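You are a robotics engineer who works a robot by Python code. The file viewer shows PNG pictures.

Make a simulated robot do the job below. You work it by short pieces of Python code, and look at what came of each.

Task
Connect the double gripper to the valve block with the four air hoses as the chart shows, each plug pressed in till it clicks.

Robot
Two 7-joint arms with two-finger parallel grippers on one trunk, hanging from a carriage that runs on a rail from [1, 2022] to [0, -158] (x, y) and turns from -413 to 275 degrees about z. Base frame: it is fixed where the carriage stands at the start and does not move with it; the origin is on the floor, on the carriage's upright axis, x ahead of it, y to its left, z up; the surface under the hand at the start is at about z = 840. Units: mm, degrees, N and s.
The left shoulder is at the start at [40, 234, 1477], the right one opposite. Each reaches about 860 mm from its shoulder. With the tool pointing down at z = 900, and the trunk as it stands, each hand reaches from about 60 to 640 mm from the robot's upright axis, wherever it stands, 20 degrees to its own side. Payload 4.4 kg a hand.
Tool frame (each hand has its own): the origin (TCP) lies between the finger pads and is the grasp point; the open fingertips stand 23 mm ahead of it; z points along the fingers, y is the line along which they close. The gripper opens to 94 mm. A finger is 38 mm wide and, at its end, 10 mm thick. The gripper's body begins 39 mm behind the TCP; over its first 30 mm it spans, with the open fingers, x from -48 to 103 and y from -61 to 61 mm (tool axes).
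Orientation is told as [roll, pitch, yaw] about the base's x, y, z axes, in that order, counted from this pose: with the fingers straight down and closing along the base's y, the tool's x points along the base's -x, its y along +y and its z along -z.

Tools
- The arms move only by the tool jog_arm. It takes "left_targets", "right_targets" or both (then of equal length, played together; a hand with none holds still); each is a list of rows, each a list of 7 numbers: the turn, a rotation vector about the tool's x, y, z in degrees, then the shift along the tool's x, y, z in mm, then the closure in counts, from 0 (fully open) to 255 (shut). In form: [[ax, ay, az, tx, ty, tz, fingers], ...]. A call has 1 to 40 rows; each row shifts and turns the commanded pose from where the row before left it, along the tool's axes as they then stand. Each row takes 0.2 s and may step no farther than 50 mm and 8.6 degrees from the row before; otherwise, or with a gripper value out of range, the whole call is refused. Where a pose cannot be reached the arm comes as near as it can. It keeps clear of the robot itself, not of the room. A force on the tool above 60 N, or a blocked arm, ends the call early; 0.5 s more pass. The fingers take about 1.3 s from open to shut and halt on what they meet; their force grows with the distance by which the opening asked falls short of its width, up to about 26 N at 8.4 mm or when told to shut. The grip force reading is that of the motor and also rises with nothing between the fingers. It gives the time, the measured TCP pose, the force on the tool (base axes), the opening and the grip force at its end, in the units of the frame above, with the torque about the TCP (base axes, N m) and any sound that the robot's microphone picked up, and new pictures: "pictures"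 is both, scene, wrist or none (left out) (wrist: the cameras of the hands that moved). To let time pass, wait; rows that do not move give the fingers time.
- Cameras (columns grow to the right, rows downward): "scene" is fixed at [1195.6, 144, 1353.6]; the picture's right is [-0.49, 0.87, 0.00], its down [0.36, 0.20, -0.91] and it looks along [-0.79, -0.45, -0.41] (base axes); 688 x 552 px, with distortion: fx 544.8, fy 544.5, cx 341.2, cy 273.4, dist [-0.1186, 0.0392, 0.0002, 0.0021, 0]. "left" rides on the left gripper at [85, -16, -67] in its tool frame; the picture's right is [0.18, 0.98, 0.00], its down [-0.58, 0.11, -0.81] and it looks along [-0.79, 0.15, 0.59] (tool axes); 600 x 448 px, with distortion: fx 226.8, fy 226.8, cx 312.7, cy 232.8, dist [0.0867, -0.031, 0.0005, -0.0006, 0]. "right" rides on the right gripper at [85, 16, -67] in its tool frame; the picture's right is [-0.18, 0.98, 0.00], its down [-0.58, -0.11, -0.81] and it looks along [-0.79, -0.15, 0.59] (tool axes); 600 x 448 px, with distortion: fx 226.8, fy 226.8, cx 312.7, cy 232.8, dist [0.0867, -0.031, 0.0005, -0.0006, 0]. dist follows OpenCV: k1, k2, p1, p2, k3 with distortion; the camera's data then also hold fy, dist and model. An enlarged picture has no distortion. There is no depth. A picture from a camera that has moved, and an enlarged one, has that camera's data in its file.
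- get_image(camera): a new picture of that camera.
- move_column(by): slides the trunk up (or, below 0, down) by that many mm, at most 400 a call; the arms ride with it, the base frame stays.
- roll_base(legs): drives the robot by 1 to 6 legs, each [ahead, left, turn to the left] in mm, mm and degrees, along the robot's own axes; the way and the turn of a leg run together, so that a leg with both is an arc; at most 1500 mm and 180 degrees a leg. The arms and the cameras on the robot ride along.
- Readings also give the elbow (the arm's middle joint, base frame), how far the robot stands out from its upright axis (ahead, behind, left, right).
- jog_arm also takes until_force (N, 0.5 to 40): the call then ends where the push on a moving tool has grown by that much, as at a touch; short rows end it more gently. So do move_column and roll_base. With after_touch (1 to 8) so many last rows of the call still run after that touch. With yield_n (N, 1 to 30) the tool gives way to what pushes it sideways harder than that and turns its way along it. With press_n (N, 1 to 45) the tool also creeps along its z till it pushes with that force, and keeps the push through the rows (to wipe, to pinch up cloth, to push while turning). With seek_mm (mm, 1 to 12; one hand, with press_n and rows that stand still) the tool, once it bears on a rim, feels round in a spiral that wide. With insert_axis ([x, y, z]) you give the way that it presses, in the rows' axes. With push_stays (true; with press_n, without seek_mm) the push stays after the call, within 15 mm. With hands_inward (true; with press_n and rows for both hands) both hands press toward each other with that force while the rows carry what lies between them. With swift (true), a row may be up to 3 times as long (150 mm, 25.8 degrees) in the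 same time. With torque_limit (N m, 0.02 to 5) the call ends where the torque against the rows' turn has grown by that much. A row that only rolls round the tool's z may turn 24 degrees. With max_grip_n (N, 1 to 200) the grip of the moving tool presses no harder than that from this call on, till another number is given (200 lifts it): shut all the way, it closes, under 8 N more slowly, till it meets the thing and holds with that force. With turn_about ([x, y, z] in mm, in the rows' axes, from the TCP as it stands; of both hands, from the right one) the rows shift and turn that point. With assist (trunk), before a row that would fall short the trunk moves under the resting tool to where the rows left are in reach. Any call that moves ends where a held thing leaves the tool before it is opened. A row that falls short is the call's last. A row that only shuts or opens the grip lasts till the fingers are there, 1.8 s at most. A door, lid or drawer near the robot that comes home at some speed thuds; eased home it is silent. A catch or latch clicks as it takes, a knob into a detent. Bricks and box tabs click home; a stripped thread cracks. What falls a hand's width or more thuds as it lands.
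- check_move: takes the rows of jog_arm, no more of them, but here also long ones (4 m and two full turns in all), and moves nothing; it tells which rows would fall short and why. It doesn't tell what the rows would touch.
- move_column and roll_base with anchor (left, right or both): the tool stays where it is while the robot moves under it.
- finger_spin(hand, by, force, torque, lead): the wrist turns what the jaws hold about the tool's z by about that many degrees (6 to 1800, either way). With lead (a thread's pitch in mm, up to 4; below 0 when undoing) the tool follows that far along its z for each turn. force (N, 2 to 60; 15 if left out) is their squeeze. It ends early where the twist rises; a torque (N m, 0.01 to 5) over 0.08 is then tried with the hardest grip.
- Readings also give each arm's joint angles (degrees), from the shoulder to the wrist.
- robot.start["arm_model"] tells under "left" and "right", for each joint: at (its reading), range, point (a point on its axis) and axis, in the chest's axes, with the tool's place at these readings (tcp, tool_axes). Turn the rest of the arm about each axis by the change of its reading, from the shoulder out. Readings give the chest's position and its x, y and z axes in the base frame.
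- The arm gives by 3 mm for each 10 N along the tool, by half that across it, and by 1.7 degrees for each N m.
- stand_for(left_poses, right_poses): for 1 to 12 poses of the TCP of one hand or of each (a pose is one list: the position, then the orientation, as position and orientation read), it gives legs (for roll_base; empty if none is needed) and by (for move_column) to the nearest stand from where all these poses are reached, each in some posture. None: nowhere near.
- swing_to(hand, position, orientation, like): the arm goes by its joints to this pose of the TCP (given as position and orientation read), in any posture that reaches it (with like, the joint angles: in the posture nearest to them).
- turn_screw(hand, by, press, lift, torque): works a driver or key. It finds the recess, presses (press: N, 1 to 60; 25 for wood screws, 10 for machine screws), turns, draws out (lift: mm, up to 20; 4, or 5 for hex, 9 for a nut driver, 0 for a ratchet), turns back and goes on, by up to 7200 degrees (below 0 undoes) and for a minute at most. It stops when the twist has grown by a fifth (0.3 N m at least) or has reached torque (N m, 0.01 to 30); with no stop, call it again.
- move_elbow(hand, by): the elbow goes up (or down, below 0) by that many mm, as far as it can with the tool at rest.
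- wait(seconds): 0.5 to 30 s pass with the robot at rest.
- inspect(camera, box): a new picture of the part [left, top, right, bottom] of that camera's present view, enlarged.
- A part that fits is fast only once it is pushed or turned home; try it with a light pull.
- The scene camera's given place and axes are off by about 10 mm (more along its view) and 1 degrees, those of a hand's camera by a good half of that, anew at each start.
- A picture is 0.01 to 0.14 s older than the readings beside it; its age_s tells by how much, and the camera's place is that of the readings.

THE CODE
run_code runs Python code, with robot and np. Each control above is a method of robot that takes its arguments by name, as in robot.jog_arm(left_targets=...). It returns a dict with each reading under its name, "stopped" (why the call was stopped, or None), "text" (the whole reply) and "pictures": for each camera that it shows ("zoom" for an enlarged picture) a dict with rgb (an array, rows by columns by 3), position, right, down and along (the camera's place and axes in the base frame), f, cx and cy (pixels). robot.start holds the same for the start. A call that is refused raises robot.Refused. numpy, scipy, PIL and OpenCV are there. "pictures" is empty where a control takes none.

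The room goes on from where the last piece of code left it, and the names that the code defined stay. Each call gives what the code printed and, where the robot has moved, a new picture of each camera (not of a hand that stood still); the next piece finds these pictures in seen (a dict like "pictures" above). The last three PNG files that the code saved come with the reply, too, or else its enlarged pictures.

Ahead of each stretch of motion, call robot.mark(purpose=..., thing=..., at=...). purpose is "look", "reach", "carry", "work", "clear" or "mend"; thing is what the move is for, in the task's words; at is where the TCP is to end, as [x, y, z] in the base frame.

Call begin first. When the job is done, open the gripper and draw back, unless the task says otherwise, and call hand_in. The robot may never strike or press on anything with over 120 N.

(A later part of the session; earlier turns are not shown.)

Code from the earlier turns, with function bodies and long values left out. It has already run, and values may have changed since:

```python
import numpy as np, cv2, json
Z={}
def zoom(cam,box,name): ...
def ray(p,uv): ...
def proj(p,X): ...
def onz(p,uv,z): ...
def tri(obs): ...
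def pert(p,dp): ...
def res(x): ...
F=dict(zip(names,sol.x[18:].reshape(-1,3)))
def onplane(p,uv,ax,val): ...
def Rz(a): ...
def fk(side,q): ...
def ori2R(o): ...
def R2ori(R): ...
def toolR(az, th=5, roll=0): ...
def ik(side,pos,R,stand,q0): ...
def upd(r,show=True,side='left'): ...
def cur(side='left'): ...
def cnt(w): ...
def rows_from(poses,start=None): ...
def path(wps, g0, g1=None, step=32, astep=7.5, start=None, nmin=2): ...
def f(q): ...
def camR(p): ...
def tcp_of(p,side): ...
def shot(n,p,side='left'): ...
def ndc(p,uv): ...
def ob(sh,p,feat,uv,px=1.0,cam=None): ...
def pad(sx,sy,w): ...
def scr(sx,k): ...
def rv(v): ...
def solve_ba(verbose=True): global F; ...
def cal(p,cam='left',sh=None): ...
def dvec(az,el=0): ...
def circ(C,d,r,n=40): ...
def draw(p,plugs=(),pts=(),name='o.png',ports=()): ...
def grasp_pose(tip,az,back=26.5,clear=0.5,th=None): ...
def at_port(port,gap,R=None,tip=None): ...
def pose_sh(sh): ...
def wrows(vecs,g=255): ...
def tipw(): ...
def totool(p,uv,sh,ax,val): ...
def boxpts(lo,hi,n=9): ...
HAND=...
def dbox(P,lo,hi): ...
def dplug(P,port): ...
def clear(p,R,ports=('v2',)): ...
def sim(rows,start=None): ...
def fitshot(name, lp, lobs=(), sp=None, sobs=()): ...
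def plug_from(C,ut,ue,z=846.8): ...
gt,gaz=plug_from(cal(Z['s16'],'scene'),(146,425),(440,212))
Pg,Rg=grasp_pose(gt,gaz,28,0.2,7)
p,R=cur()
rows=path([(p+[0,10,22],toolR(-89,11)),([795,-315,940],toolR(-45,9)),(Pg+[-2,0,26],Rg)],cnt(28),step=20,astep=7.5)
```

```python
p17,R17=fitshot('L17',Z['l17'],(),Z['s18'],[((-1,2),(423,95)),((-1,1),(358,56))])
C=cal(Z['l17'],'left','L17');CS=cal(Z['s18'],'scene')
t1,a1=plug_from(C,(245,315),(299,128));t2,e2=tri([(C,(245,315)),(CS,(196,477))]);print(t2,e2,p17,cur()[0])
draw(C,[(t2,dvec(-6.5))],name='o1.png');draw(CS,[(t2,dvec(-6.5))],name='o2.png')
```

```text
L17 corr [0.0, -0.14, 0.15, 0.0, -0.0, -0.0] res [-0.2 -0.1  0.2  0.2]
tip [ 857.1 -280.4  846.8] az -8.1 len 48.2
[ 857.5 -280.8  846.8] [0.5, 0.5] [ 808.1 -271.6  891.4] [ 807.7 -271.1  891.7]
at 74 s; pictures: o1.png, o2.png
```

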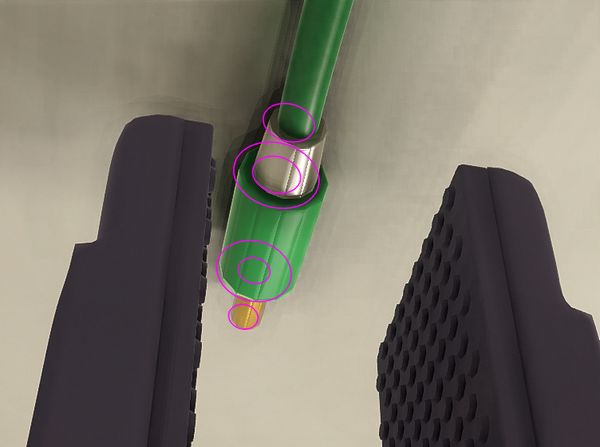

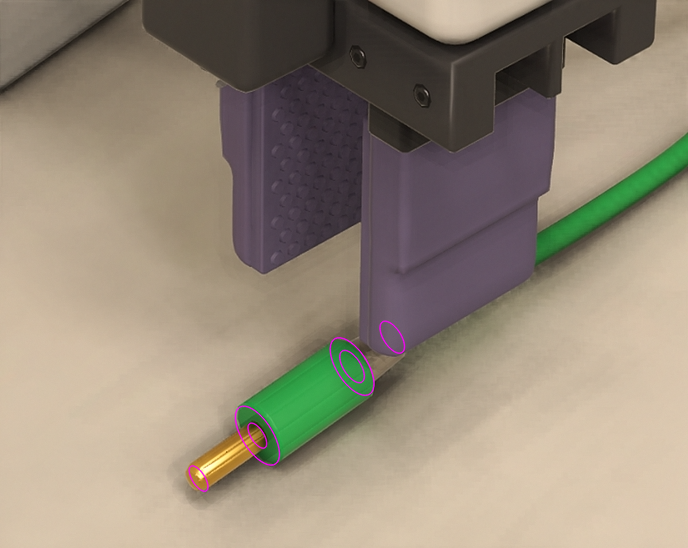

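```python
def descend_grip(tip,az,p0,R0,th=7,back=27.5,w=28,side=0):
    Pg,Rg=grasp_pose(tip,az,back,0.0,th);Pg=Pg+side*dvec(az+90)
    rows=path([(Pg+[0,0,2.5],Rg)],cnt(w),step=9,start=(p0,R0))
    dn=Rg.T@np.array([0,0,-0.7]);rows+=[[0,0,0]+[round(float(v),3) for v in dn]+[cnt(w)]]*5
    r=upd(robot.jog_arm(left_targets=rows,until_force=2.5));print('   aim',Pg)
    if abs(r['left_position'][2]-Pg[2])<2.0:
        r=upd(robot.jog_arm(left_targets=[[0,0,0,0,0,0,255]]*2))
    return r
r=descend_grip(t2,-8,p17,R17)
zoom('left',[240,130,390,242],'l19');zoom('scene',[165,395,265,475],'s19')
```

```text
t 76.5 stopped stopped in row 10 (left hand): the force on the tool changed by as much as was asked; the commanded pose now lies on the row's line, as far along as the tool got | pos [808.1, -273.5, 864.9] ori [0.1, -7.2, -8.1] F [0.2, -0.9, -0.2] M [-0.02, 0.0, -0.01] w 27.6 gf 0.0
   q [41.7, 55.4, -59.7, 41.9, 75.9, -57.9, 40.7] elbow [565.5, -87.4, 1176.0] chest [-0.5, -119.2, 1341.0]
   extra {"left joints allow a turn about the tool's z of": [210.0, -130.0], 'stopped in row 10 (left hand)': "the force on the tool changed by as much as was asked; the commanded pose now lies on the row's line, as far along as the tool got"}
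   aim [ 808.8 -273.9  865. ]
t 77.4 stopped None | pos [808.1, -273.4, 864.9] ori [0.1, -7.2, -8.1] F [-0.2, -0.5, -0.6] M [-0.03, 0.0, 0.0] w 12.3 gf 26.3
   q [41.7, 55.4, -59.7, 41.9, 75.9, -57.9, 40.7] elbow [565.5, -87.4, 1176.0] chest [-0.5, -119.2, 1341.1]
   extra {'left_mean force': [0.04, -0.14, 0.15], 'right_mean force': [-0.01, -0.21, 0.42], "left joints allow a turn about the tool's z of": [210.0, -130.0]}
at 77 s; pictures: scene, left, l19.png, s19.png
```

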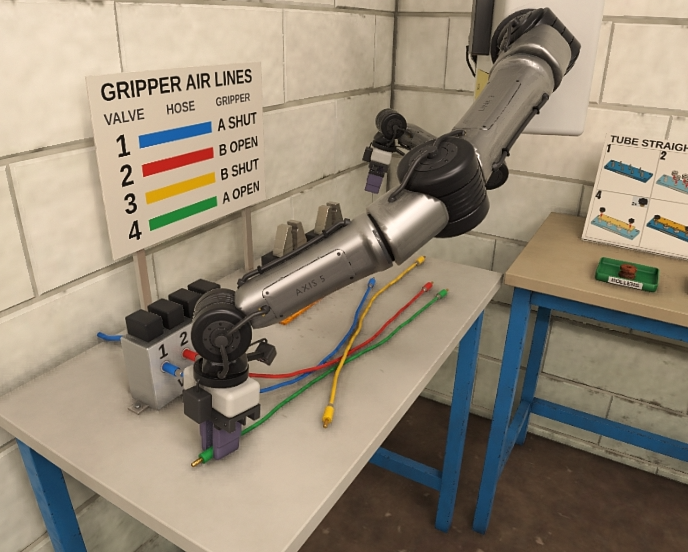

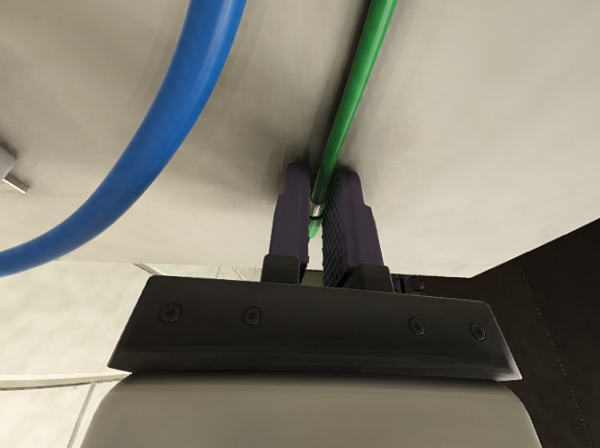

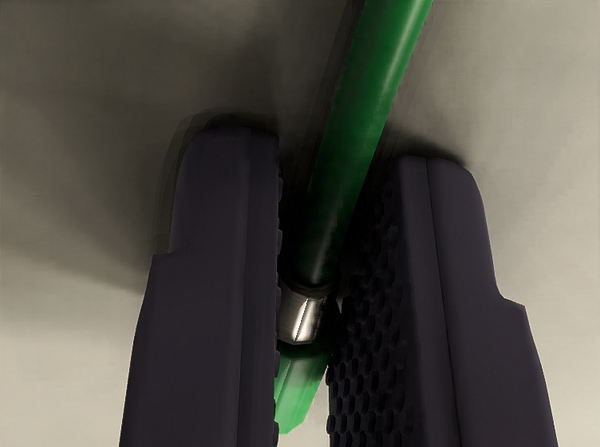

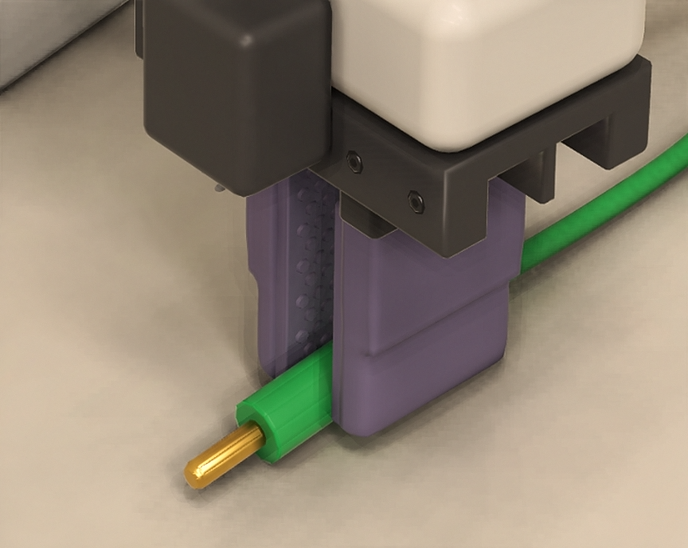

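```python
p19,R19=fitshot('L19',Z['l19'],(),Z['s19'],[((-1,2),(417,202)),((-1,1),(354,161))])
TIP=totool(cal(Z['s19'],'scene'),(195,475),'L19',1,0);print('TIP',TIP,p19+R19@TIP)
RI=toolR(-90,8.5);Pp=at_port('v4',19);p,R=cur()
rows=path([(p+[-4,-2,42],toolR(-10,7)),([745,-303,948],toolR(-38,7)),([672,-325,943],toolR(-78,8)),(Pp,RI)],255,step=22,astep=7)
print(Pp,[clear(*x,ports=('v1','v2')) for x in sim(rows)],[(x[0]+x[1]@TIP)[1].round() for x in sim(rows)],robot.check_move(left_targets=rows)['text'])
robot.mark(purpose='carry',thing='green hose plug to valve 4',at=Pp.round().tolist())
r=upd(robot.jog_arm(left_targets=rows))
zoom('left',[200,130,500,290],'l20');zoom('scene',[195,300,275,364],'s20')
```

```text
L19 corr [-0.66, -0.2, 0.77, 0.01, -0.03, 0.01] res [-0.4  0.   0.3  0.5]
TIP [-46.9   0.   24. ] [ 857.8 -281.2  847.7]
[ 647.1 -339.8  922.7] [[87.8, 102.5, 31.4, 48.2], [87.1, 101.9, 35.3, 50.1], [85.1, 100.0, 46.1, 56.4], [79.2, 92.6, 56.8, 61.2], [74.7, 83.1, 67.1, 67.8], [71.5, 75.7, 77.9, 74.9], [68.9, 70.5, 85.6, 79.9], [66.8, 67.8, 88.8, 81.5], [65.8, 66.7, 90.9, 82.5], [65.6, 66.7, 91.4, 83.1], [65.6, 62.8, 90.0, 83.0], [62.5, 59.1, 89.4, 81.6], [58.8, 54.8, 91.7, 78.9], [50.4, 47.7, 93.8, 73.4], [40.4, 41.3, 94.1, 67.4], [35.4, 38.8, 94.6, 65.1]] [np.float64(-281.0), np.float64(-282.0), np.float64(-284.0), np.float64(-293.0), np.float64(-306.0), np.float64(-320.0), np.float64(-331.0), np.float64(-340.0), np.float64(-348.0), np.float64(-354.0), np.float64(-360.0), np.float64(-366.0), np.float64(-372.0), np.float64(-380.0), np.float64(-387.0), np.float64(-390.0)] every row is in reach
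t 81.1 stopped None | pos [647.5, -340.3, 923.4] ori [-0.1, -8.7, -89.9] F [-0.3, -0.4, -0.3] M [-0.03, 0.01, -0.03] w 12.3 gf 26.1
   q [39.2, 66.6, -63.7, 85.8, 73.7, -59.2, -7.7] elbow [581.9, -24.8, 1216.1] chest [0.3, -120.3, 1342.2]
   extra {"left joints allow a turn about the tool's z of": [160.0, -180.0]}
at 81 s; pictures: scene, left, l20.png, s20.png
```

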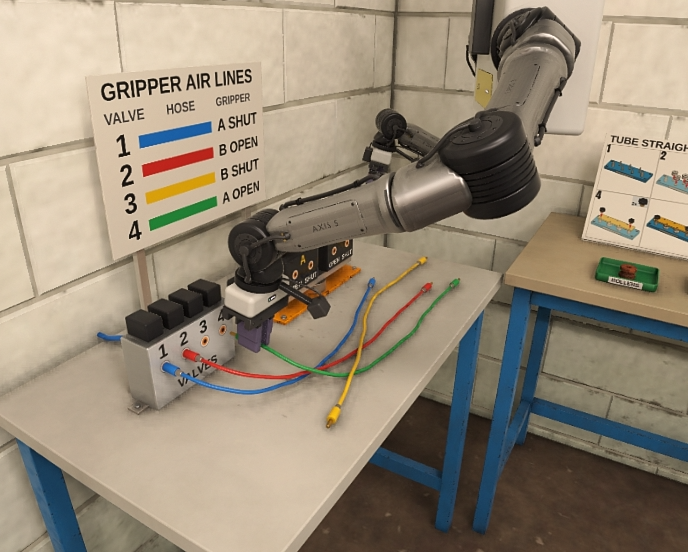

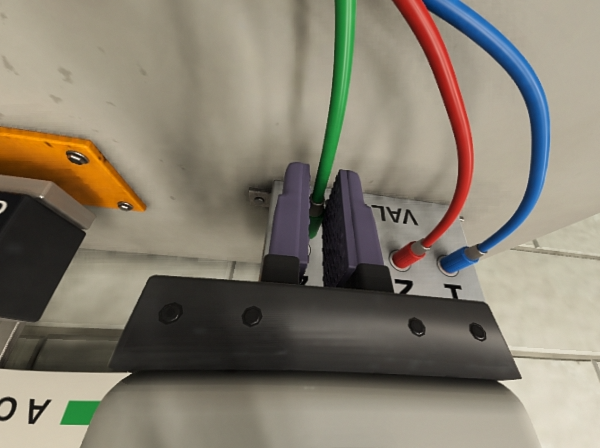

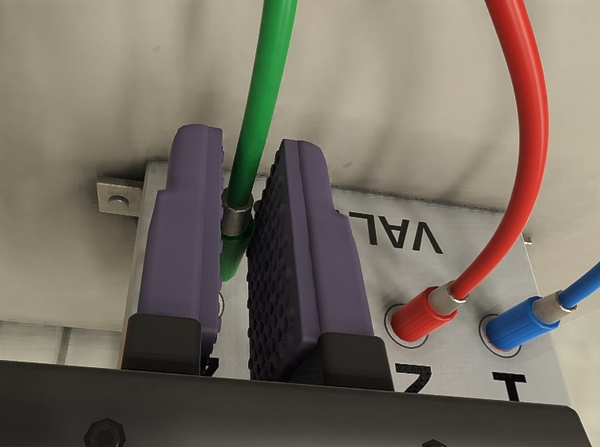

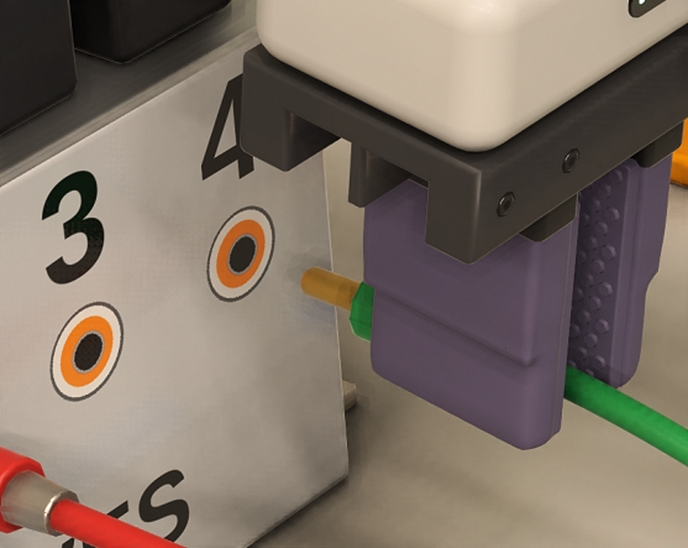

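```python
p20,R20=fitshot('L20',Z['l20'],[(Z['l20'],'v2',(409,322)),(Z['l20'],'v1',(500,335))],Z['s20'],[((1,2),(506,204)),((1,1),(571,160))])
CS=cal(Z['s20'],'scene');T2=totool(CS,(311,281),'L20',1,0);print(TIP,T2)
tw=p20+R20@TIP;print(tw,F['v4']-tw,F['v4']-(p20+R20@T2))
draw(CS,[(tw,dvec(-90,1.5))],ports=[F['v3'],F['v4']],name='o1.png');draw(cal(Z['l20'],'left','L20'),[(tw,dvec(-90,1.5))],ports=[F['v1'],F['v2'],F['v3'],F['v4']],name='o2.png')
```

```text
L20 corr [1.17, -0.63, -0.36, -0.1, 0.04, -0.01] res [-1.7  2.   1.5 -1.1  0.3 -0.7  0.4 -0.6]
[-46.9   0.   24. ] [-46.5   0.   25.6]
[ 648.  -391.   907.2] [ -0.9 -17.8  -1.2] [ -0.9 -17.9   0.4]
at 81 s; pictures: o1.png, o2.png
```

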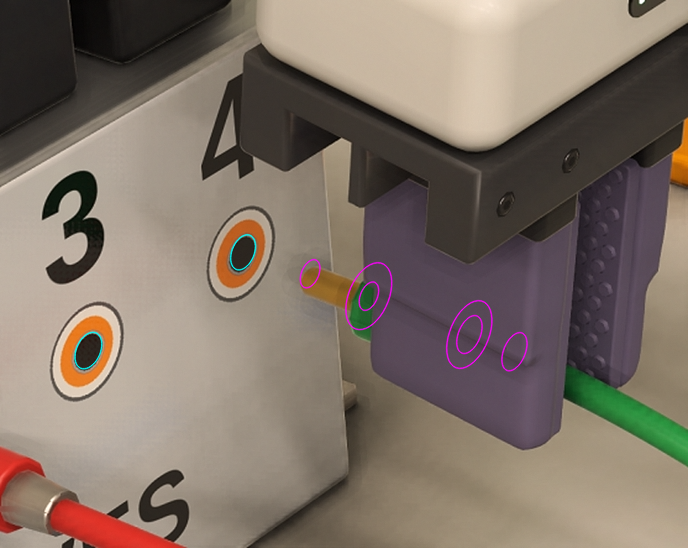

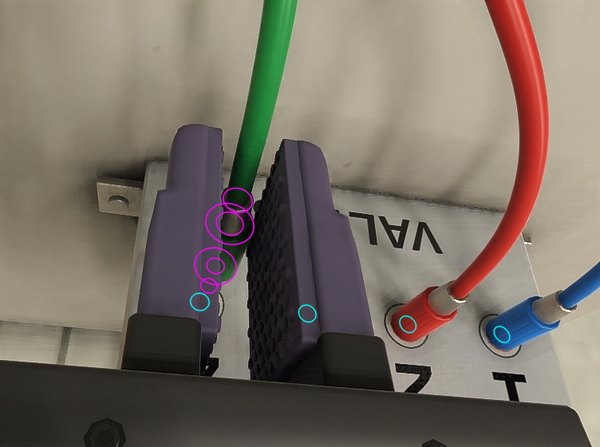

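```python
def insert(port,off,pre=9.5,force=20):
    # off: port minus stem tip, as measured in the pictures
    p0,R0_=cur();gap=-off[1];n=max(2,int(round((gap-4)/4)));s=(gap-4)/n
    v=[[off[0]/2,-s,off[2]/2]]*2+[[0,-s,0]]*(n-2)+[[0,-1.5,0]]*6
    r=upd(robot.jog_arm(left_targets=wrows(v),until_force=4));depth=p0[1]-r['left_position'][1]-gap;print('   depth',round(depth,1))
    if depth<3: return r
    n=int(round((14.5-depth+pre)/1.1))
    r=upd(robot.jog_arm(left_targets=wrows([[0,-1.1,0]]*n),until_force=force));print('   depth',round(p0[1]-r['left_position'][1]-gap,1))
    return r
TIP=T2
robot.mark(purpose='work',thing='press green plug into valve 4',at=at_port('v4',-14.5).round().tolist())
r=insert('v4',[-0.7,-17.9,0.3])
zoom('left',[280,200,350,270],'l9');zoom('scene',[195,300,275,364],'s10')
```

```text
t 83.2 stopped None | pos [645.9, -361.7, 922.9] ori [-0.2, -8.4, -89.9] F [-0.2, 2.1, -2.7] M [0.1, -0.05, 0.05] w 12.3 gf 26.1
   q [41.1, 63.4, -63.4, 83.0, 72.9, -61.4, -7.7] elbow [579.6, -47.2, 1204.8] chest [0.1, -119.9, 1342.1]
   extra {"left joints allow a turn about the tool's z of": [160.0, -180.0]}
   depth 3.5
t 87.9 stopped stopped in row 19 (left hand): the force on the tool changed by as much as was asked; the commanded pose now lies on the row's line, as far along as the tool got | pos [646.5, -374.0, 923.5] ori [-0.4, -7.5, -89.9] F [0.3, 7.8, -1.8] M [0.29, 0.01, -0.02] w 12.3 gf 25.7
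   q [42.5, 61.2, -63.2, 80.7, 72.7, -63.4, -8.4] elbow [577.8, -56.3, 1200.4] chest [0.3, -119.6, 1342.0]
   extra {"left joints allow a turn about the tool's z of": [160.0, -180.0], 'heard': 'snap', 'stopped in row 19 (left hand)': "the force on the tool changed by as much as was asked; the commanded pose now lies on the row's line, as far along as the tool got"}
   depth 15.8
at 88 s; pictures: scene, left, l9.png, s10.png
```

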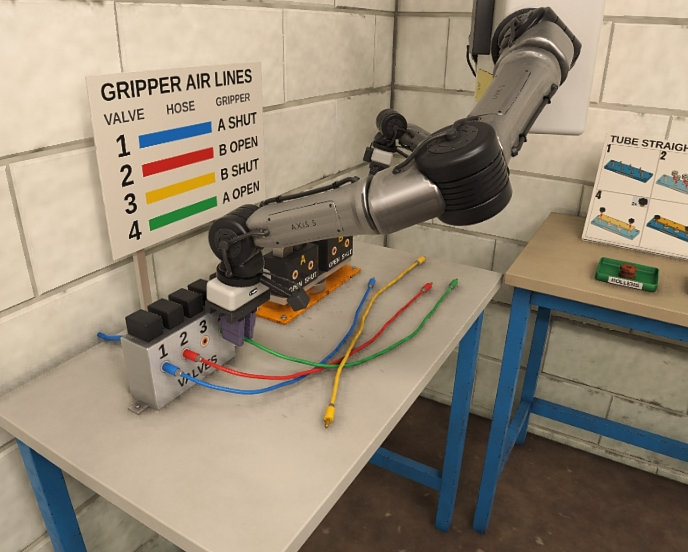

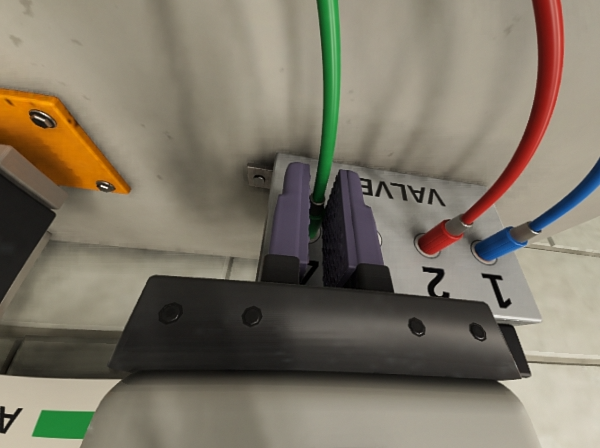

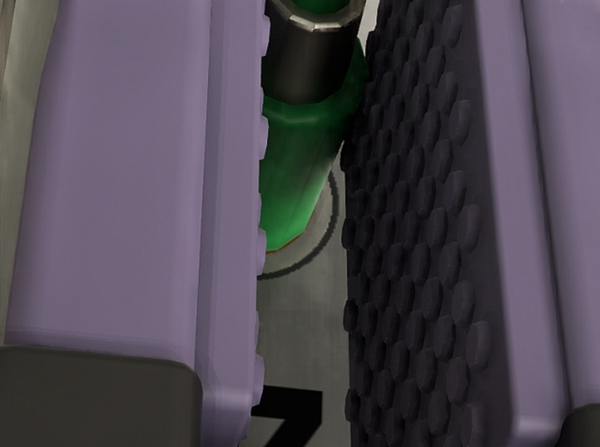

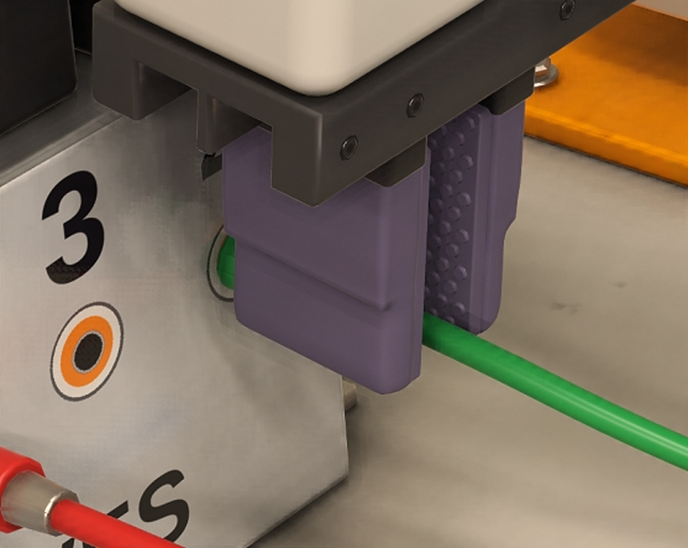

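```python
robot.mark(purpose='work',thing='light pull on the green plug in valve 4',at=[646,-374,923])
r=upd(robot.jog_arm(left_targets=wrows([[0,2.5,-0.3]]*2+[[0,1,0]]+[[0,0,0]]*2)))
zoom('left',[280,200,350,270],'l9');zoom('scene',[300,390,360,438],'s21');zoom('scene',[350,240,470,320],'s22')
```

```text
t 89.1 stopped None | pos [647.1, -373.0, 922.0] ori [-0.3, -8.7, -89.8] F [2.2, -3.8, -1.1] M [0.09, -0.05, 0.08] w 12.3 gf 26.1
   q [41.6, 61.9, -62.9, 81.5, 72.7, -61.8, -8.2] elbow [579.3, -51.6, 1200.0] chest [-0.6, -121.6, 1341.8]
   extra {'left_mean force': [0.7, -1.65, 0.19], 'right_mean force': [0.1, -0.37, -0.08], "left joints allow a turn about the tool's z of": [160.0, -180.0]}
at 89 s; pictures: scene, l9.png, s21.png, s22.png
```

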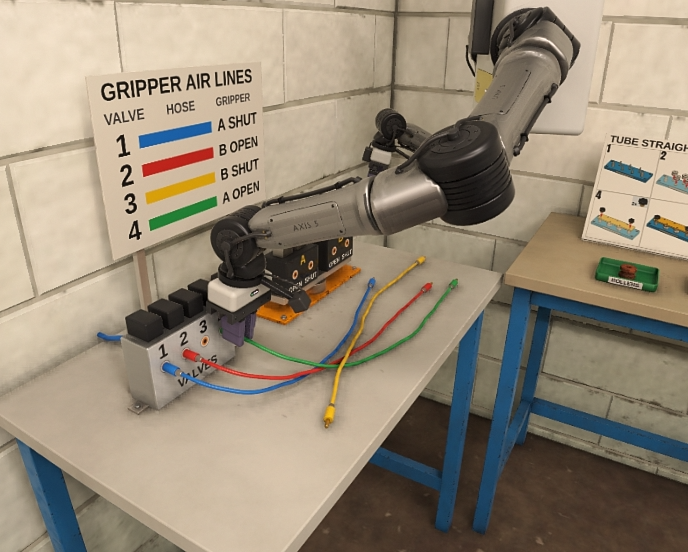

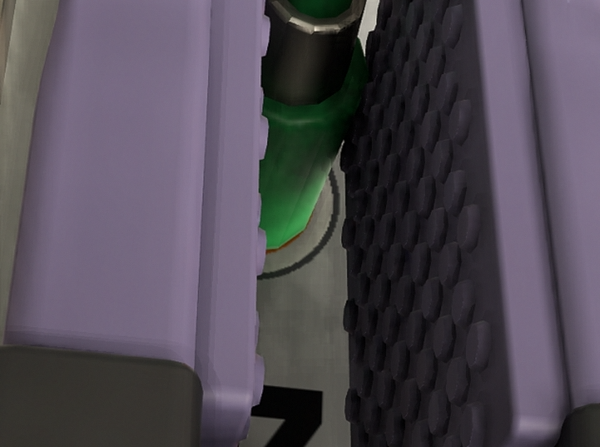

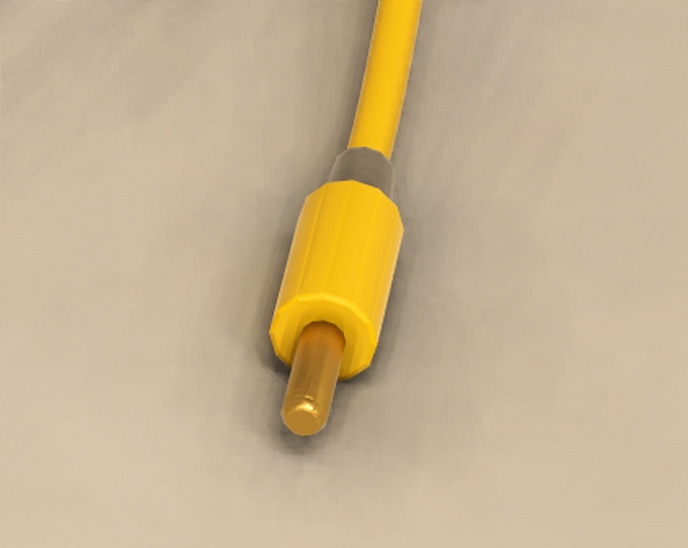

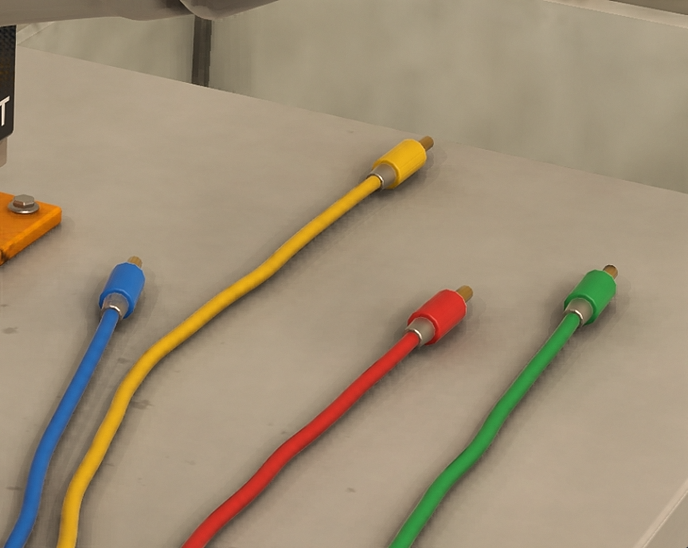

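```python
CS=cal(Z['s22'],'scene')
bt,baz=plug_from(CS,(135,262),(113,310))
for u,e in [((430,142),(376,180)),((467,292),(415,336)),((611,271),(574,317))]: plug_from(CS,u,e)
print('yellow hose',[onz(CS,u,842.5) for u in [(155,352),(125,392),(100,440),(200,318)]])
def clearg(p,R,ports=()):
    P=p+HAND@R.T;return [round(float(x),1) for x in [dbox(P,(213,-470,840),(467,-408.6,959)),dbox(P,(230,-455,958),(450,-427,1014)),dbox(P,(622,-480,840),(798.5,-409.5,949.5)),dbox(P,(630,-468,949),(786,-422.5,975))]+[dplug(P,k) for k in ports]]
def minclear(rows,ports=()): return np.min([clearg(*x,ports=ports) for x in sim(rows)],axis=0)
Pg,Rg=grasp_pose(bt,baz,27.5,0,7);print(Pg)
robot.mark(purpose='clear',thing='green plug in valve 4',at=[645,-362,946])
upd(robot.jog_arm(left_targets=[[0,0,0,0,0,0,cnt(27)]]),False)
robot.mark(purpose='reach',thing='blue hose plug, gripper end',at=Pg.round().tolist())
p,R=cur();p=p+[0,2,0]
rows=path([(p+[0,9,24],toolR(-90,8.5)),([560,-325,962],toolR(-105,8)),([350,-305,940],toolR(-148,7)),(Pg+[3,1,27],Rg)],cnt(27),cnt(26),step=30,astep=7.5,start=(p,R))
print(len(rows),minclear(rows,('v4',)),robot.check_move(left_targets=rows)['text'])
r=upd(robot.jog_arm(left_targets=rows))
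zoom('left',[220,110,410,252],'l23');zoom('scene',[320,220,420,300],'s23')
```

```text
tip [ 222.9 -348.2  846.8] az -163.3 len 44.7
tip [  47.  -297.   846.8] az 176.3 len 50.5
tip [ 179.  -227.1  846.8] az 177.4 len 46.4
tip [ 130.9 -186.3  846.8] az -177.5 len 47.1
yellow hose [array([ 281.2, -309.4,  842.5]), array([ 315.8, -303.9,  842.5]), array([ 353. , -294.4,  842.5]), array([ 246.3, -308. ,  842.5])]
[ 270.  -334.1  865. ]
17 [21.2 39.8 32.2 12.8 60.6] every row is in reach
t 94.6 stopped None | pos [273.2, -333.1, 891.1] ori [-0.1, -6.5, -163.5] F [0.2, -0.2, -0.1] M [0.06, 0.0, 0.01] w 26.6 gf 0.2
   q [35.5, 45.4, -80.8, 120.9, 44.9, -77.3, -24.0] elbow [522.3, -106.1, 1114.1] chest [0.8, -120.0, 1342.7]
   extra {"left joints allow a turn about the tool's z of": [190.0, -270.0]}
at 95 s; pictures: scene, left, l23.png, s23.png
```

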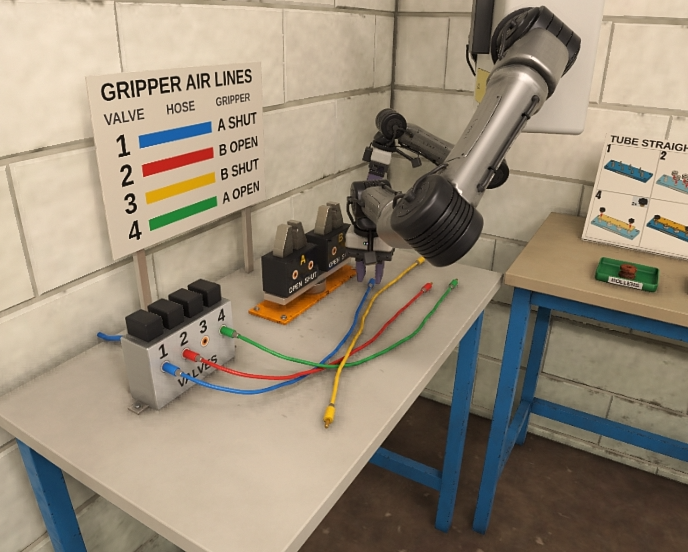

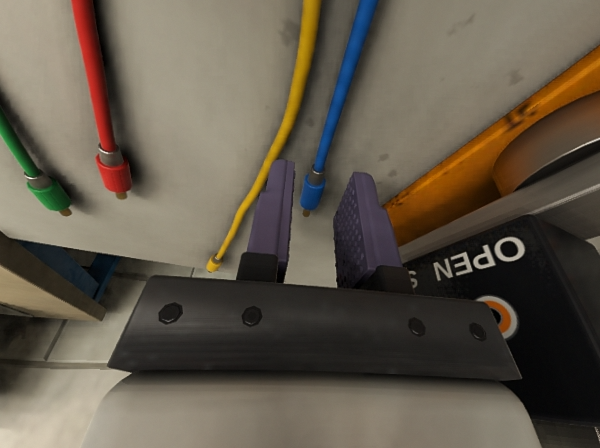

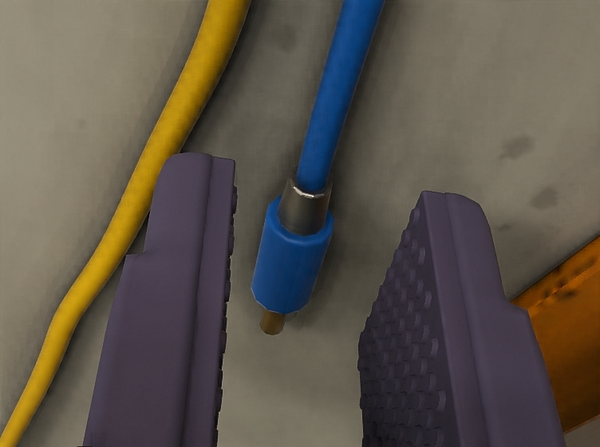

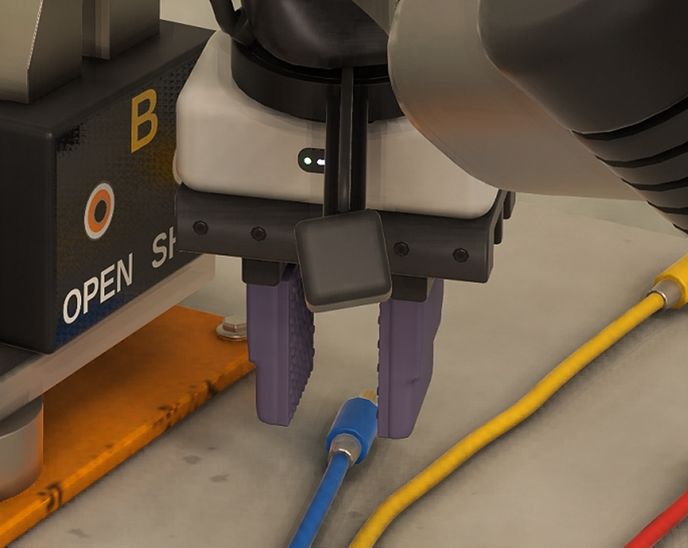

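```python
shot('L23',Z['l23'])
for k,uv in [(2,(199,228)),(1,(259,234)),(-1,(401,249)),(-2,(461,256))]: ob('L23',Z['s23'],scr(1,k),uv,1.5,'scene')
ob(None,Z['s23'],'BO',(99,211),1)
F['bf_e']=np.array([266,-335,847.]);ob('L23',Z['l23'],'bf_e',(313,187),4);ob(None,Z['s23'],'bf_e',(343,453),2.5)
zoom('left',[450,270,550,350],'l23b')
solve_ba()
p23,R23=pose_sh('L23');C=cal(Z['l23'],'left','L23');t1,a1=plug_from(C,(271,324),(313,186));print(p23)
print('yellow',[ (Rz(-a1)@(onz(C,u,842.5)-t1)).round() for u in [(226,10),(190,85),(150,170),(110,245),(65,315)]])
draw(C,[(t1,dvec(a1))],name='o1.png');draw(cal(Z['l23b'],'left','L23'),ports=[F['BO']],name='o2.png');draw(cal(Z['s23'],'scene'),[(t1,dvec(a1))],ports=[F['BO']],name='o3.png')
```

```text
cost 46.54993251285997 141 scene [18.77, -2.09, 5.27, 0.74, 0.38, 0.97] 
mount {'left': [-0.17, -2.27, 2.54, 0.21, -0.69, -0.03], 'right': [0.02, 1.82, 4.71, 0.26, 0.28, 0.2]} 
geom [ 18.5  22.7   1.   26.9  21.6  39.4 -48.7]
{'L0': [0.36, -0.61, -0.06, -0.04, -0.0, 0.02], 'R0': [-0.88, 0.77, 0.55, 0.09, 0.09, 0.01], 'L1': [-0.11, 0.14, -0.14, 0.05, -0.01, -0.02], 'R1': [0.37, -0.41, 0.3, -0.08, -0.02, -0.02], 'L2': [-0.21, 0.06, 0.22, 0.01, -0.04, -0.07], 'L3': [-0.31, -0.22, -0.22, -0.04, 0.0, -0.03], 'L6': [0.08, 0.4, -0.13, -0.01, -0.01, 0.04], 'L5': [-0.13, 0.41, -0.25, -0.04, 0.0, -0.02], 'L10': [-0.0, -0.0, 0.0, -0.0, -0.0, -0.0], 'L13': [0.0, 0.0, 0.0, 0.0, -0.0, -0.0], 'L14': [0.0, -0.0, 0.0, 0.0, 0.0, -0.0], 'L17': [-0.0, -0.0, 0.0, -0.0, 0.0, -0.0], 'L19': [0.0, -0.0, 0.0, 0.0, 0.0, 0.0], 'L20': [-0.0, 0.0, -0.0, -0.0, -0.0, 0.0], 'L23': [0.69, -0.48, -0.96, 0.03, 0.05, -0.02]}
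  big left L3 ('pad', -1, 1, 30.2) [ 0.2 -2.6]
  big left L0 ('pad', -1, -1, 93.8) [0.5 3.3]
  big right R0 ('pad', -1, 1, 93.9) [-0.3  3.4]
AO [ 438.  -408.5  924.7]; AS [ 384.6 -408.3  924.7]; BO [ 294.4 -408.1  924.7]; BS [ 241.  -407.9  924.7]; bf_e [ 269.2 -333.3  850.2]; blk_bot1 [ 798.3 -410.1  840.4]; blk_bot4 [ 621.3 -409.5  840.8]; blk_top1 [ 797.7 -410.9  949.4]; blk_top4 [ 621.9 -410.2  948.7]; blue_e [ 765.8 -356.3  849.1]; blue_tip [ 815.4 -358.8  847.3]; green_e [ 808.3 -273.4  848.4]; green_tip [ 858.8 -280.8  847.4]; red_e [ 688.9 -315.6  849.6]; red_tip [ 738.5 -318.9  847. ]; screw [ 477.2 -410.3  850.9]; v1 [ 773.4 -408.8  906. ]; v2 [ 731.2 -408.8  906. ]; v3 [ 689.  -408.7  906. ]; v4 [ 646.8 -408.6  906. ]; yel_e [ 657.8 -199.5  850.6]; yel_tip [ 704.  -185.6  847.3]; 
tip [ 221.  -348.1  846.8] az -164.1 len 47.3
[ 272.  -331.6  891.2]
yellow [array([-76., -20.,  -4.]), array([-61., -24.,  -4.]), array([-40., -31.,  -4.]), array([-16., -39.,  -4.]), array([ 15., -51.,  -4.])]
at 95 s; pictures: o1.png, o2.png, o3.png
```

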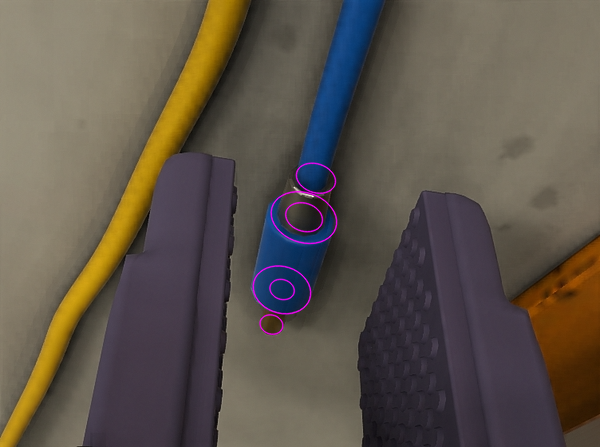

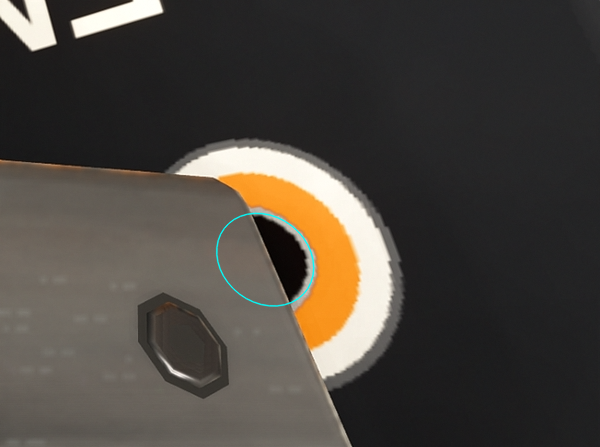

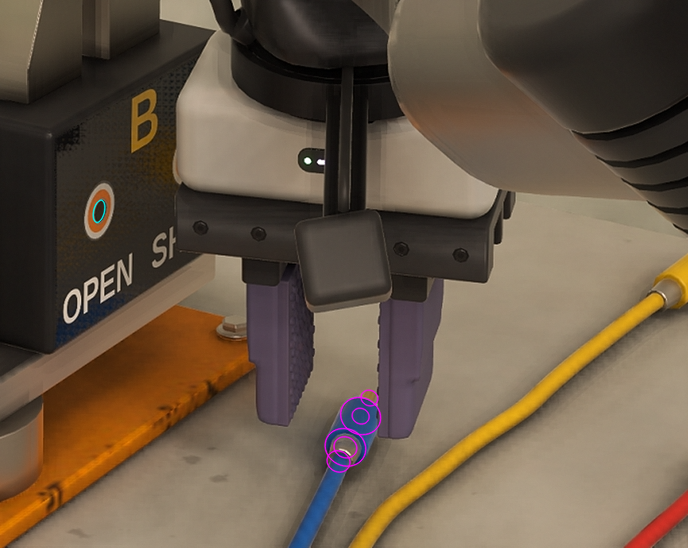

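```python
ob('L23',Z['l23b'],'BO',(264,261),5)
G_=t1-33*dvec(a1);tv=G_+33*dvec(-169)
r=descend_grip(tv,-169,p23,R23,th=7,back=27,w=23,side=1.5)
zoom('left',[240,130,390,242],'l24');zoom('scene',[335,235,415,299],'s24')
```

```text
t 97.4 stopped stopped in row 10 (left hand): the force on the tool changed by as much as was asked; the commanded pose now lies on the row's line, as far along as the tool got | pos [269.6, -338.6, 865.8] ori [0.0, -7.4, -168.8] F [0.4, -0.4, 0.2] M [-0.01, -0.02, 0.02] w 22.8 gf 0.0
   q [35.3, 43.6, -82.5, 115.9, 44.8, -73.5, -30.7] elbow [514.5, -112.5, 1105.0] chest [0.9, -120.0, 1342.7]
   extra {"left joints allow a turn about the tool's z of": [180.0, -270.0], 'stopped in row 10 (left hand)': "the force on the tool changed by as much as was asked; the commanded pose now lies on the row's line, as far along as the tool got"}
   aim [ 268.4 -337.5  865. ]
t 98.6 stopped None | pos [268.7, -338.8, 865.5] ori [0.0, -7.4, -168.8] F [-0.1, -0.9, -0.5] M [0.0, -0.01, -0.04] w 12.9 gf 25.8
   q [35.2, 43.6, -82.5, 116.0, 44.7, -73.5, -30.6] elbow [520.0, -111.0, 1103.0] chest [0.9, -120.0, 1342.7]
   extra {'left_mean force': [0.26, 0.05, 0.03], 'right_mean force': [0.05, -0.12, -0.06], "left joints allow a turn about the tool's z of": [180.0, -270.0]}
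at 99 s; pictures: scene, left, l24.png, s24.png
```

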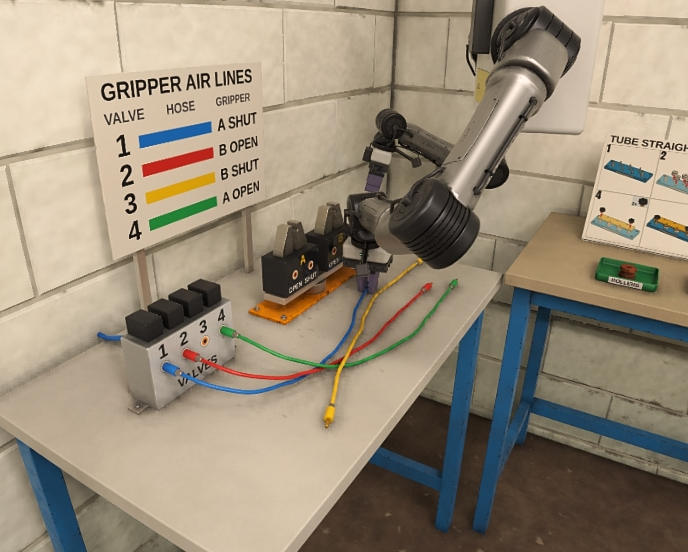

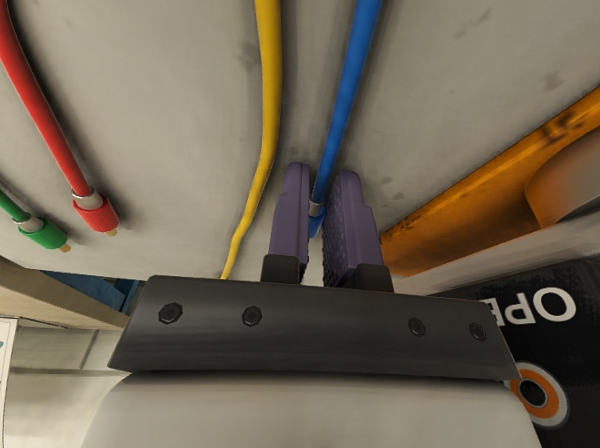

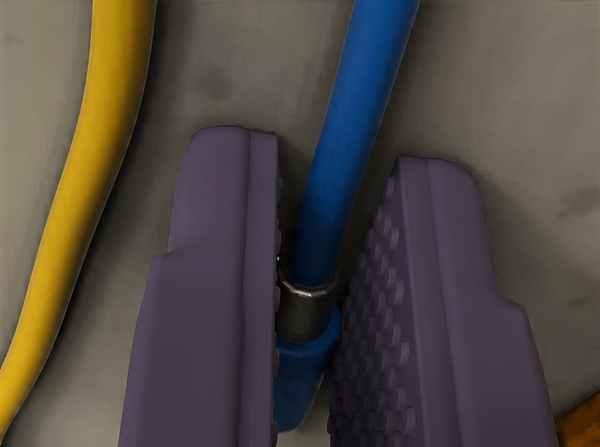

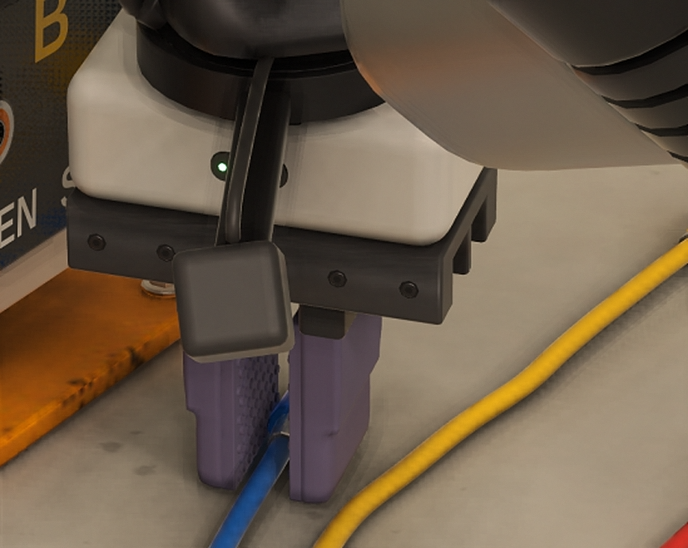

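```python
zoom('left',[470,330,590,430],'l24b')
TIP=np.array([-46.3,0,25.0]);RI=toolR(-90,8);Pp=at_port('AS',20);p,R=cur()
rows=path([(p+[3,2,28],toolR(-165,7)),([335,-326,930],toolR(-125,7.5)),(Pp,RI)],255,step=20,astep=7)
print(Pp,minclear(rows),min((x[0]+x[1]@TIP)[1] for x in sim(rows)),robot.check_move(left_targets=rows)['text'])
robot.mark(purpose='carry',thing='blue hose plug to gripper A SHUT',at=Pp.round().tolist())
r=upd(robot.jog_arm(left_targets=rows))
zoom('left',[130,150,480,310],'l25');zoom('scene',[280,230,360,294],'s25')
```

```text
[ 384.6 -339.   943. ] [ 18.7  37.8 198.9 207.2] -388.33432892477197 every row is in reach
t 102.0 stopped None | pos [385.1, -338.8, 942.5] ori [0.3, -7.9, -89.7] F [0.5, -0.8, -0.6] M [-0.01, 0.02, 0.02] w 12.9 gf 25.7
   q [26.9, 56.3, -59.8, 123.9, 45.2, -79.9, 35.4] elbow [547.7, -37.8, 1144.3] chest [0.8, -120.0, 1342.7]
   extra {"left joints allow a turn about the tool's z of": [240.0, -210.0]}
at 102 s; pictures: scene, left, l24b.png, l25.png, s25.png
```

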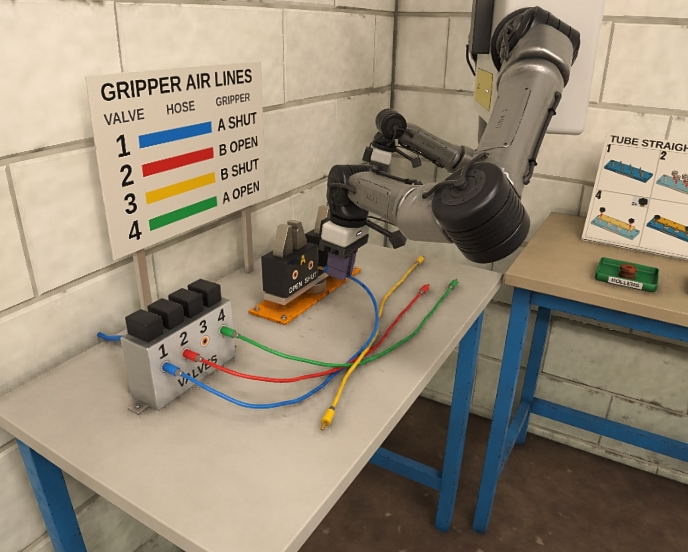

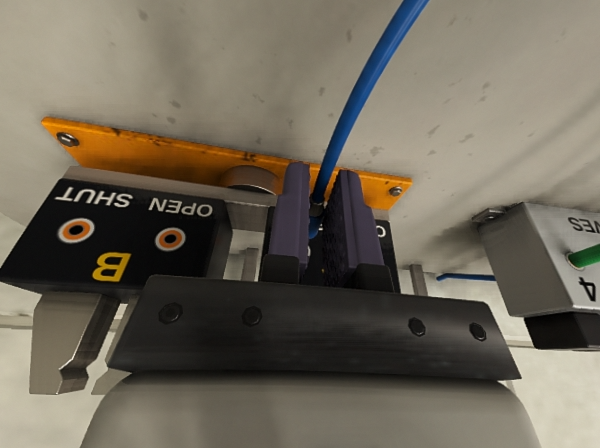

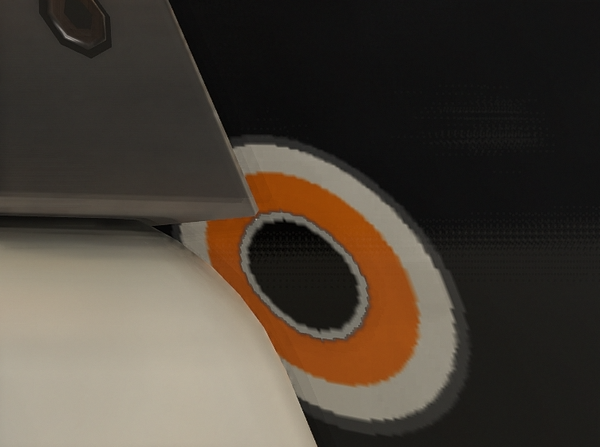

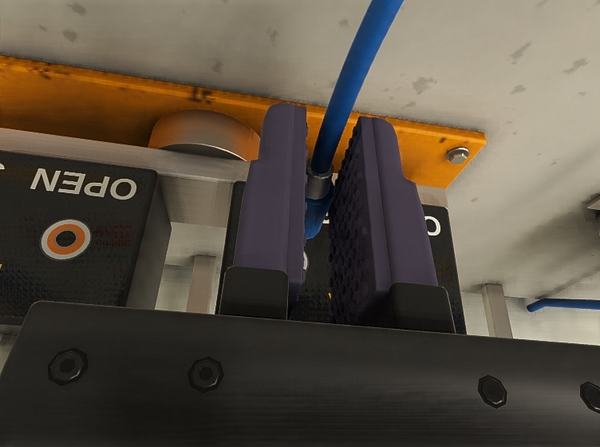

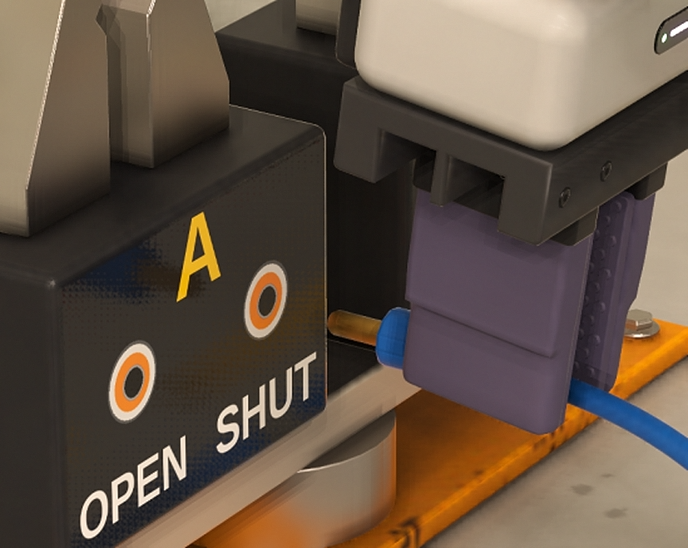

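```python
zoom('left',[40,190,200,280],'l25b');print(proj(cal(Z['l25b'],'left'),np.array([F['BO'],F['BS']])))
def ringc(p,uv,rad=60):
    # centre of the dark hole inside the orange ring near uv
    im=p['rgb'];hsv=cv2.cvtColor(im,cv2.COLOR_RGB2HSV);m=((hsv[...,0]>5)&(hsv[...,0]<22)&(hsv[...,1]>120)&(hsv[...,2]>90)).astype(np.uint8)
    cs,h=cv2.findContours(m,cv2.RETR_CCOMP,cv2.CHAIN_APPROX_NONE);best=None
    for c_,hh in zip(cs,h[0]):
        if hh[3]>=0 and len(c_)>15:
            e=cv2.fitEllipse(c_)
            if np.hypot(e[0][0]-uv[0],e[0][1]-uv[1])<rad and (best is None or len(c_)>best[1]): best=(e[0],len(c_))
    return best[0] if best else None
shot('L24',Z['l24']);shot('L25',Z['l25'])
ob('L24',Z['l24b'],'BO',(304,277),4)
for k,uv in [(2,(96,242)),(1,(165,252)),(-1,(337,279)),(-2,(408,289))]: ob('L24',Z['s24'],scr(1,k),uv,1.5,'scene')
for n in ('BO','BS'):
    u=ringc(Z['l25b'],proj(cal(Z['l25b'],'left'),F[n])[0],25);print(n,u);ob('L25',Z['l25b'],n,u,1)
ob('L25',Z['l25'],'screw',(458,155),3)
for k,uv in [(2,(566,198)),(1,(606,170))]: ob('L25',Z['s25'],scr(1,k),uv,1.5,'scene')
for n,uv in {'AO':(132,382),'AS':(265,300)}.items(): u=ringc(Z['s25'],uv,10) or uv;print(n,u);ob(None,Z['s25'],n,u,1)
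solve_ba()
p25,R25=pose_sh('L25');CS=cal(Z['s25'],'scene');T2=totool(CS,(335,323),'L25',1,0);print(TIP,T2)
tw=p25+R25@T2;print(tw,F['AS']-tw)
draw(CS,[(tw,dvec(-90,0))],ports=[F['AO'],F['AS']],name='o1.png');draw(cal(Z['l25'],'left','L25'),[(tw,dvec(-90,0))],ports=[F['AO'],F['AS'],F['BO']],name='o2.png')
```

```text
[[485.9 236. ]
 [138.7 201.6]]
BO (484.47381591796875, 238.20269775390625)
BS (134.29026794433594, 203.27215576171875)
AO (133.18971252441406, 382.1512451171875)
AS (266.6060791015625, 300.4749450683594)
cost 49.11021394150003 154 scene [19.21, -2.51, 4.54, 0.73, 0.43, 0.94] 
mount {'left': [-0.09, -2.29, 2.58, 0.23, -0.71, -0.07], 'right': [0.12, 1.82, 4.72, 0.25, 0.26, 0.21]} 
geom [ 18.5  22.7   1.   27.   21.6  39.4 -48.7]
{'L0': [0.32, -0.67, -0.05, -0.04, 0.01, 0.0], 'R0': [-0.94, 0.86, 0.8, 0.1, 0.1, -0.0], 'L1': [-0.15, 0.13, -0.15, 0.06, 0.0, -0.03], 'R1': [0.42, -0.4, 0.35, -0.09, -0.02, -0.02], 'L2': [-0.23, 0.03, 0.21, 0.01, -0.03, -0.08], 'L3': [-0.29, -0.19, -0.09, -0.05, -0.0, -0.03], 'L6': [0.11, 0.25, -0.09, -0.0, 0.0, 0.01], 'L5': [-0.21, 0.41, -0.17, -0.04, -0.0, -0.02], 'L10': [-0.0, -0.0, -0.0, 0.0, -0.0, 0.0], 'L13': [-0.0, -0.0, 0.0, 0.0, 0.0, -0.0], 'L14': [-0.0, 0.0, -0.0, 0.0, 0.0, 0.0], 'L17': [0.0, -0.0, 0.0, -0.0, 0.0, 0.0], 'L19': [0.0, -0.0, 0.0, -0.0, -0.0, 0.0], 'L20': [0.0, 0.0, 0.0, -0.0, -0.0, -0.0], 'L23': [0.39, -0.5, -0.72, 0.04, 0.04, -0.03], 'L24': [0.43, -0.14, -0.51, 0.03, 0.03, 0.02], 'L25': [-0.09, 0.29, -0.17, -0.04, -0.02, 0.07]}
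  big left L3 ('pad', -1, 1, 30.2) [ 0.1 -2.6]
  big left L0 ('pad', -1, -1, 93.8) [0.5 3.2]
  big right R0 ('pad', -1, 1, 93.9) [-0.3  3.4]
AO [ 438.  -408.3  925.1]; AS [ 384.4 -408.1  925.1]; BO [ 294.3 -407.8  925.1]; BS [ 240.8 -407.6  925.1]; bf_e [ 269.2 -333.1  850.6]; blk_bot1 [ 798.3 -410.   840.7]; blk_bot4 [ 621.3 -409.4  841. ]; blk_top1 [ 797.8 -410.8  949.5]; blk_top4 [ 622.  -410.1  948.9]; blue_e [ 765.8 -356.2  849.3]; blue_tip [ 815.4 -358.7  847.4]; green_e [ 808.4 -273.3  848.6]; green_tip [ 858.9 -280.8  847.5]; red_e [ 688.9 -315.5  849.8]; red_tip [ 738.5 -318.8  847.2]; screw [ 477.1 -410.2  851.1]; v1 [ 773.5 -408.8  906.2]; v2 [ 731.3 -408.7  906.2]; v3 [ 689.1 -408.6  906.2]; v4 [ 646.8 -408.6  906.2]; yel_e [ 657.9 -199.5  850.8]; yel_tip [ 704.1 -185.6  847.5]; 
[-46.3   0.   25. ] [-45.7   0.   24.6]
[ 384.5 -389.   923.9] [ -0.1 -19.2   1.2]
at 102 s; pictures: l25b.png, o1.png, o2.png
```

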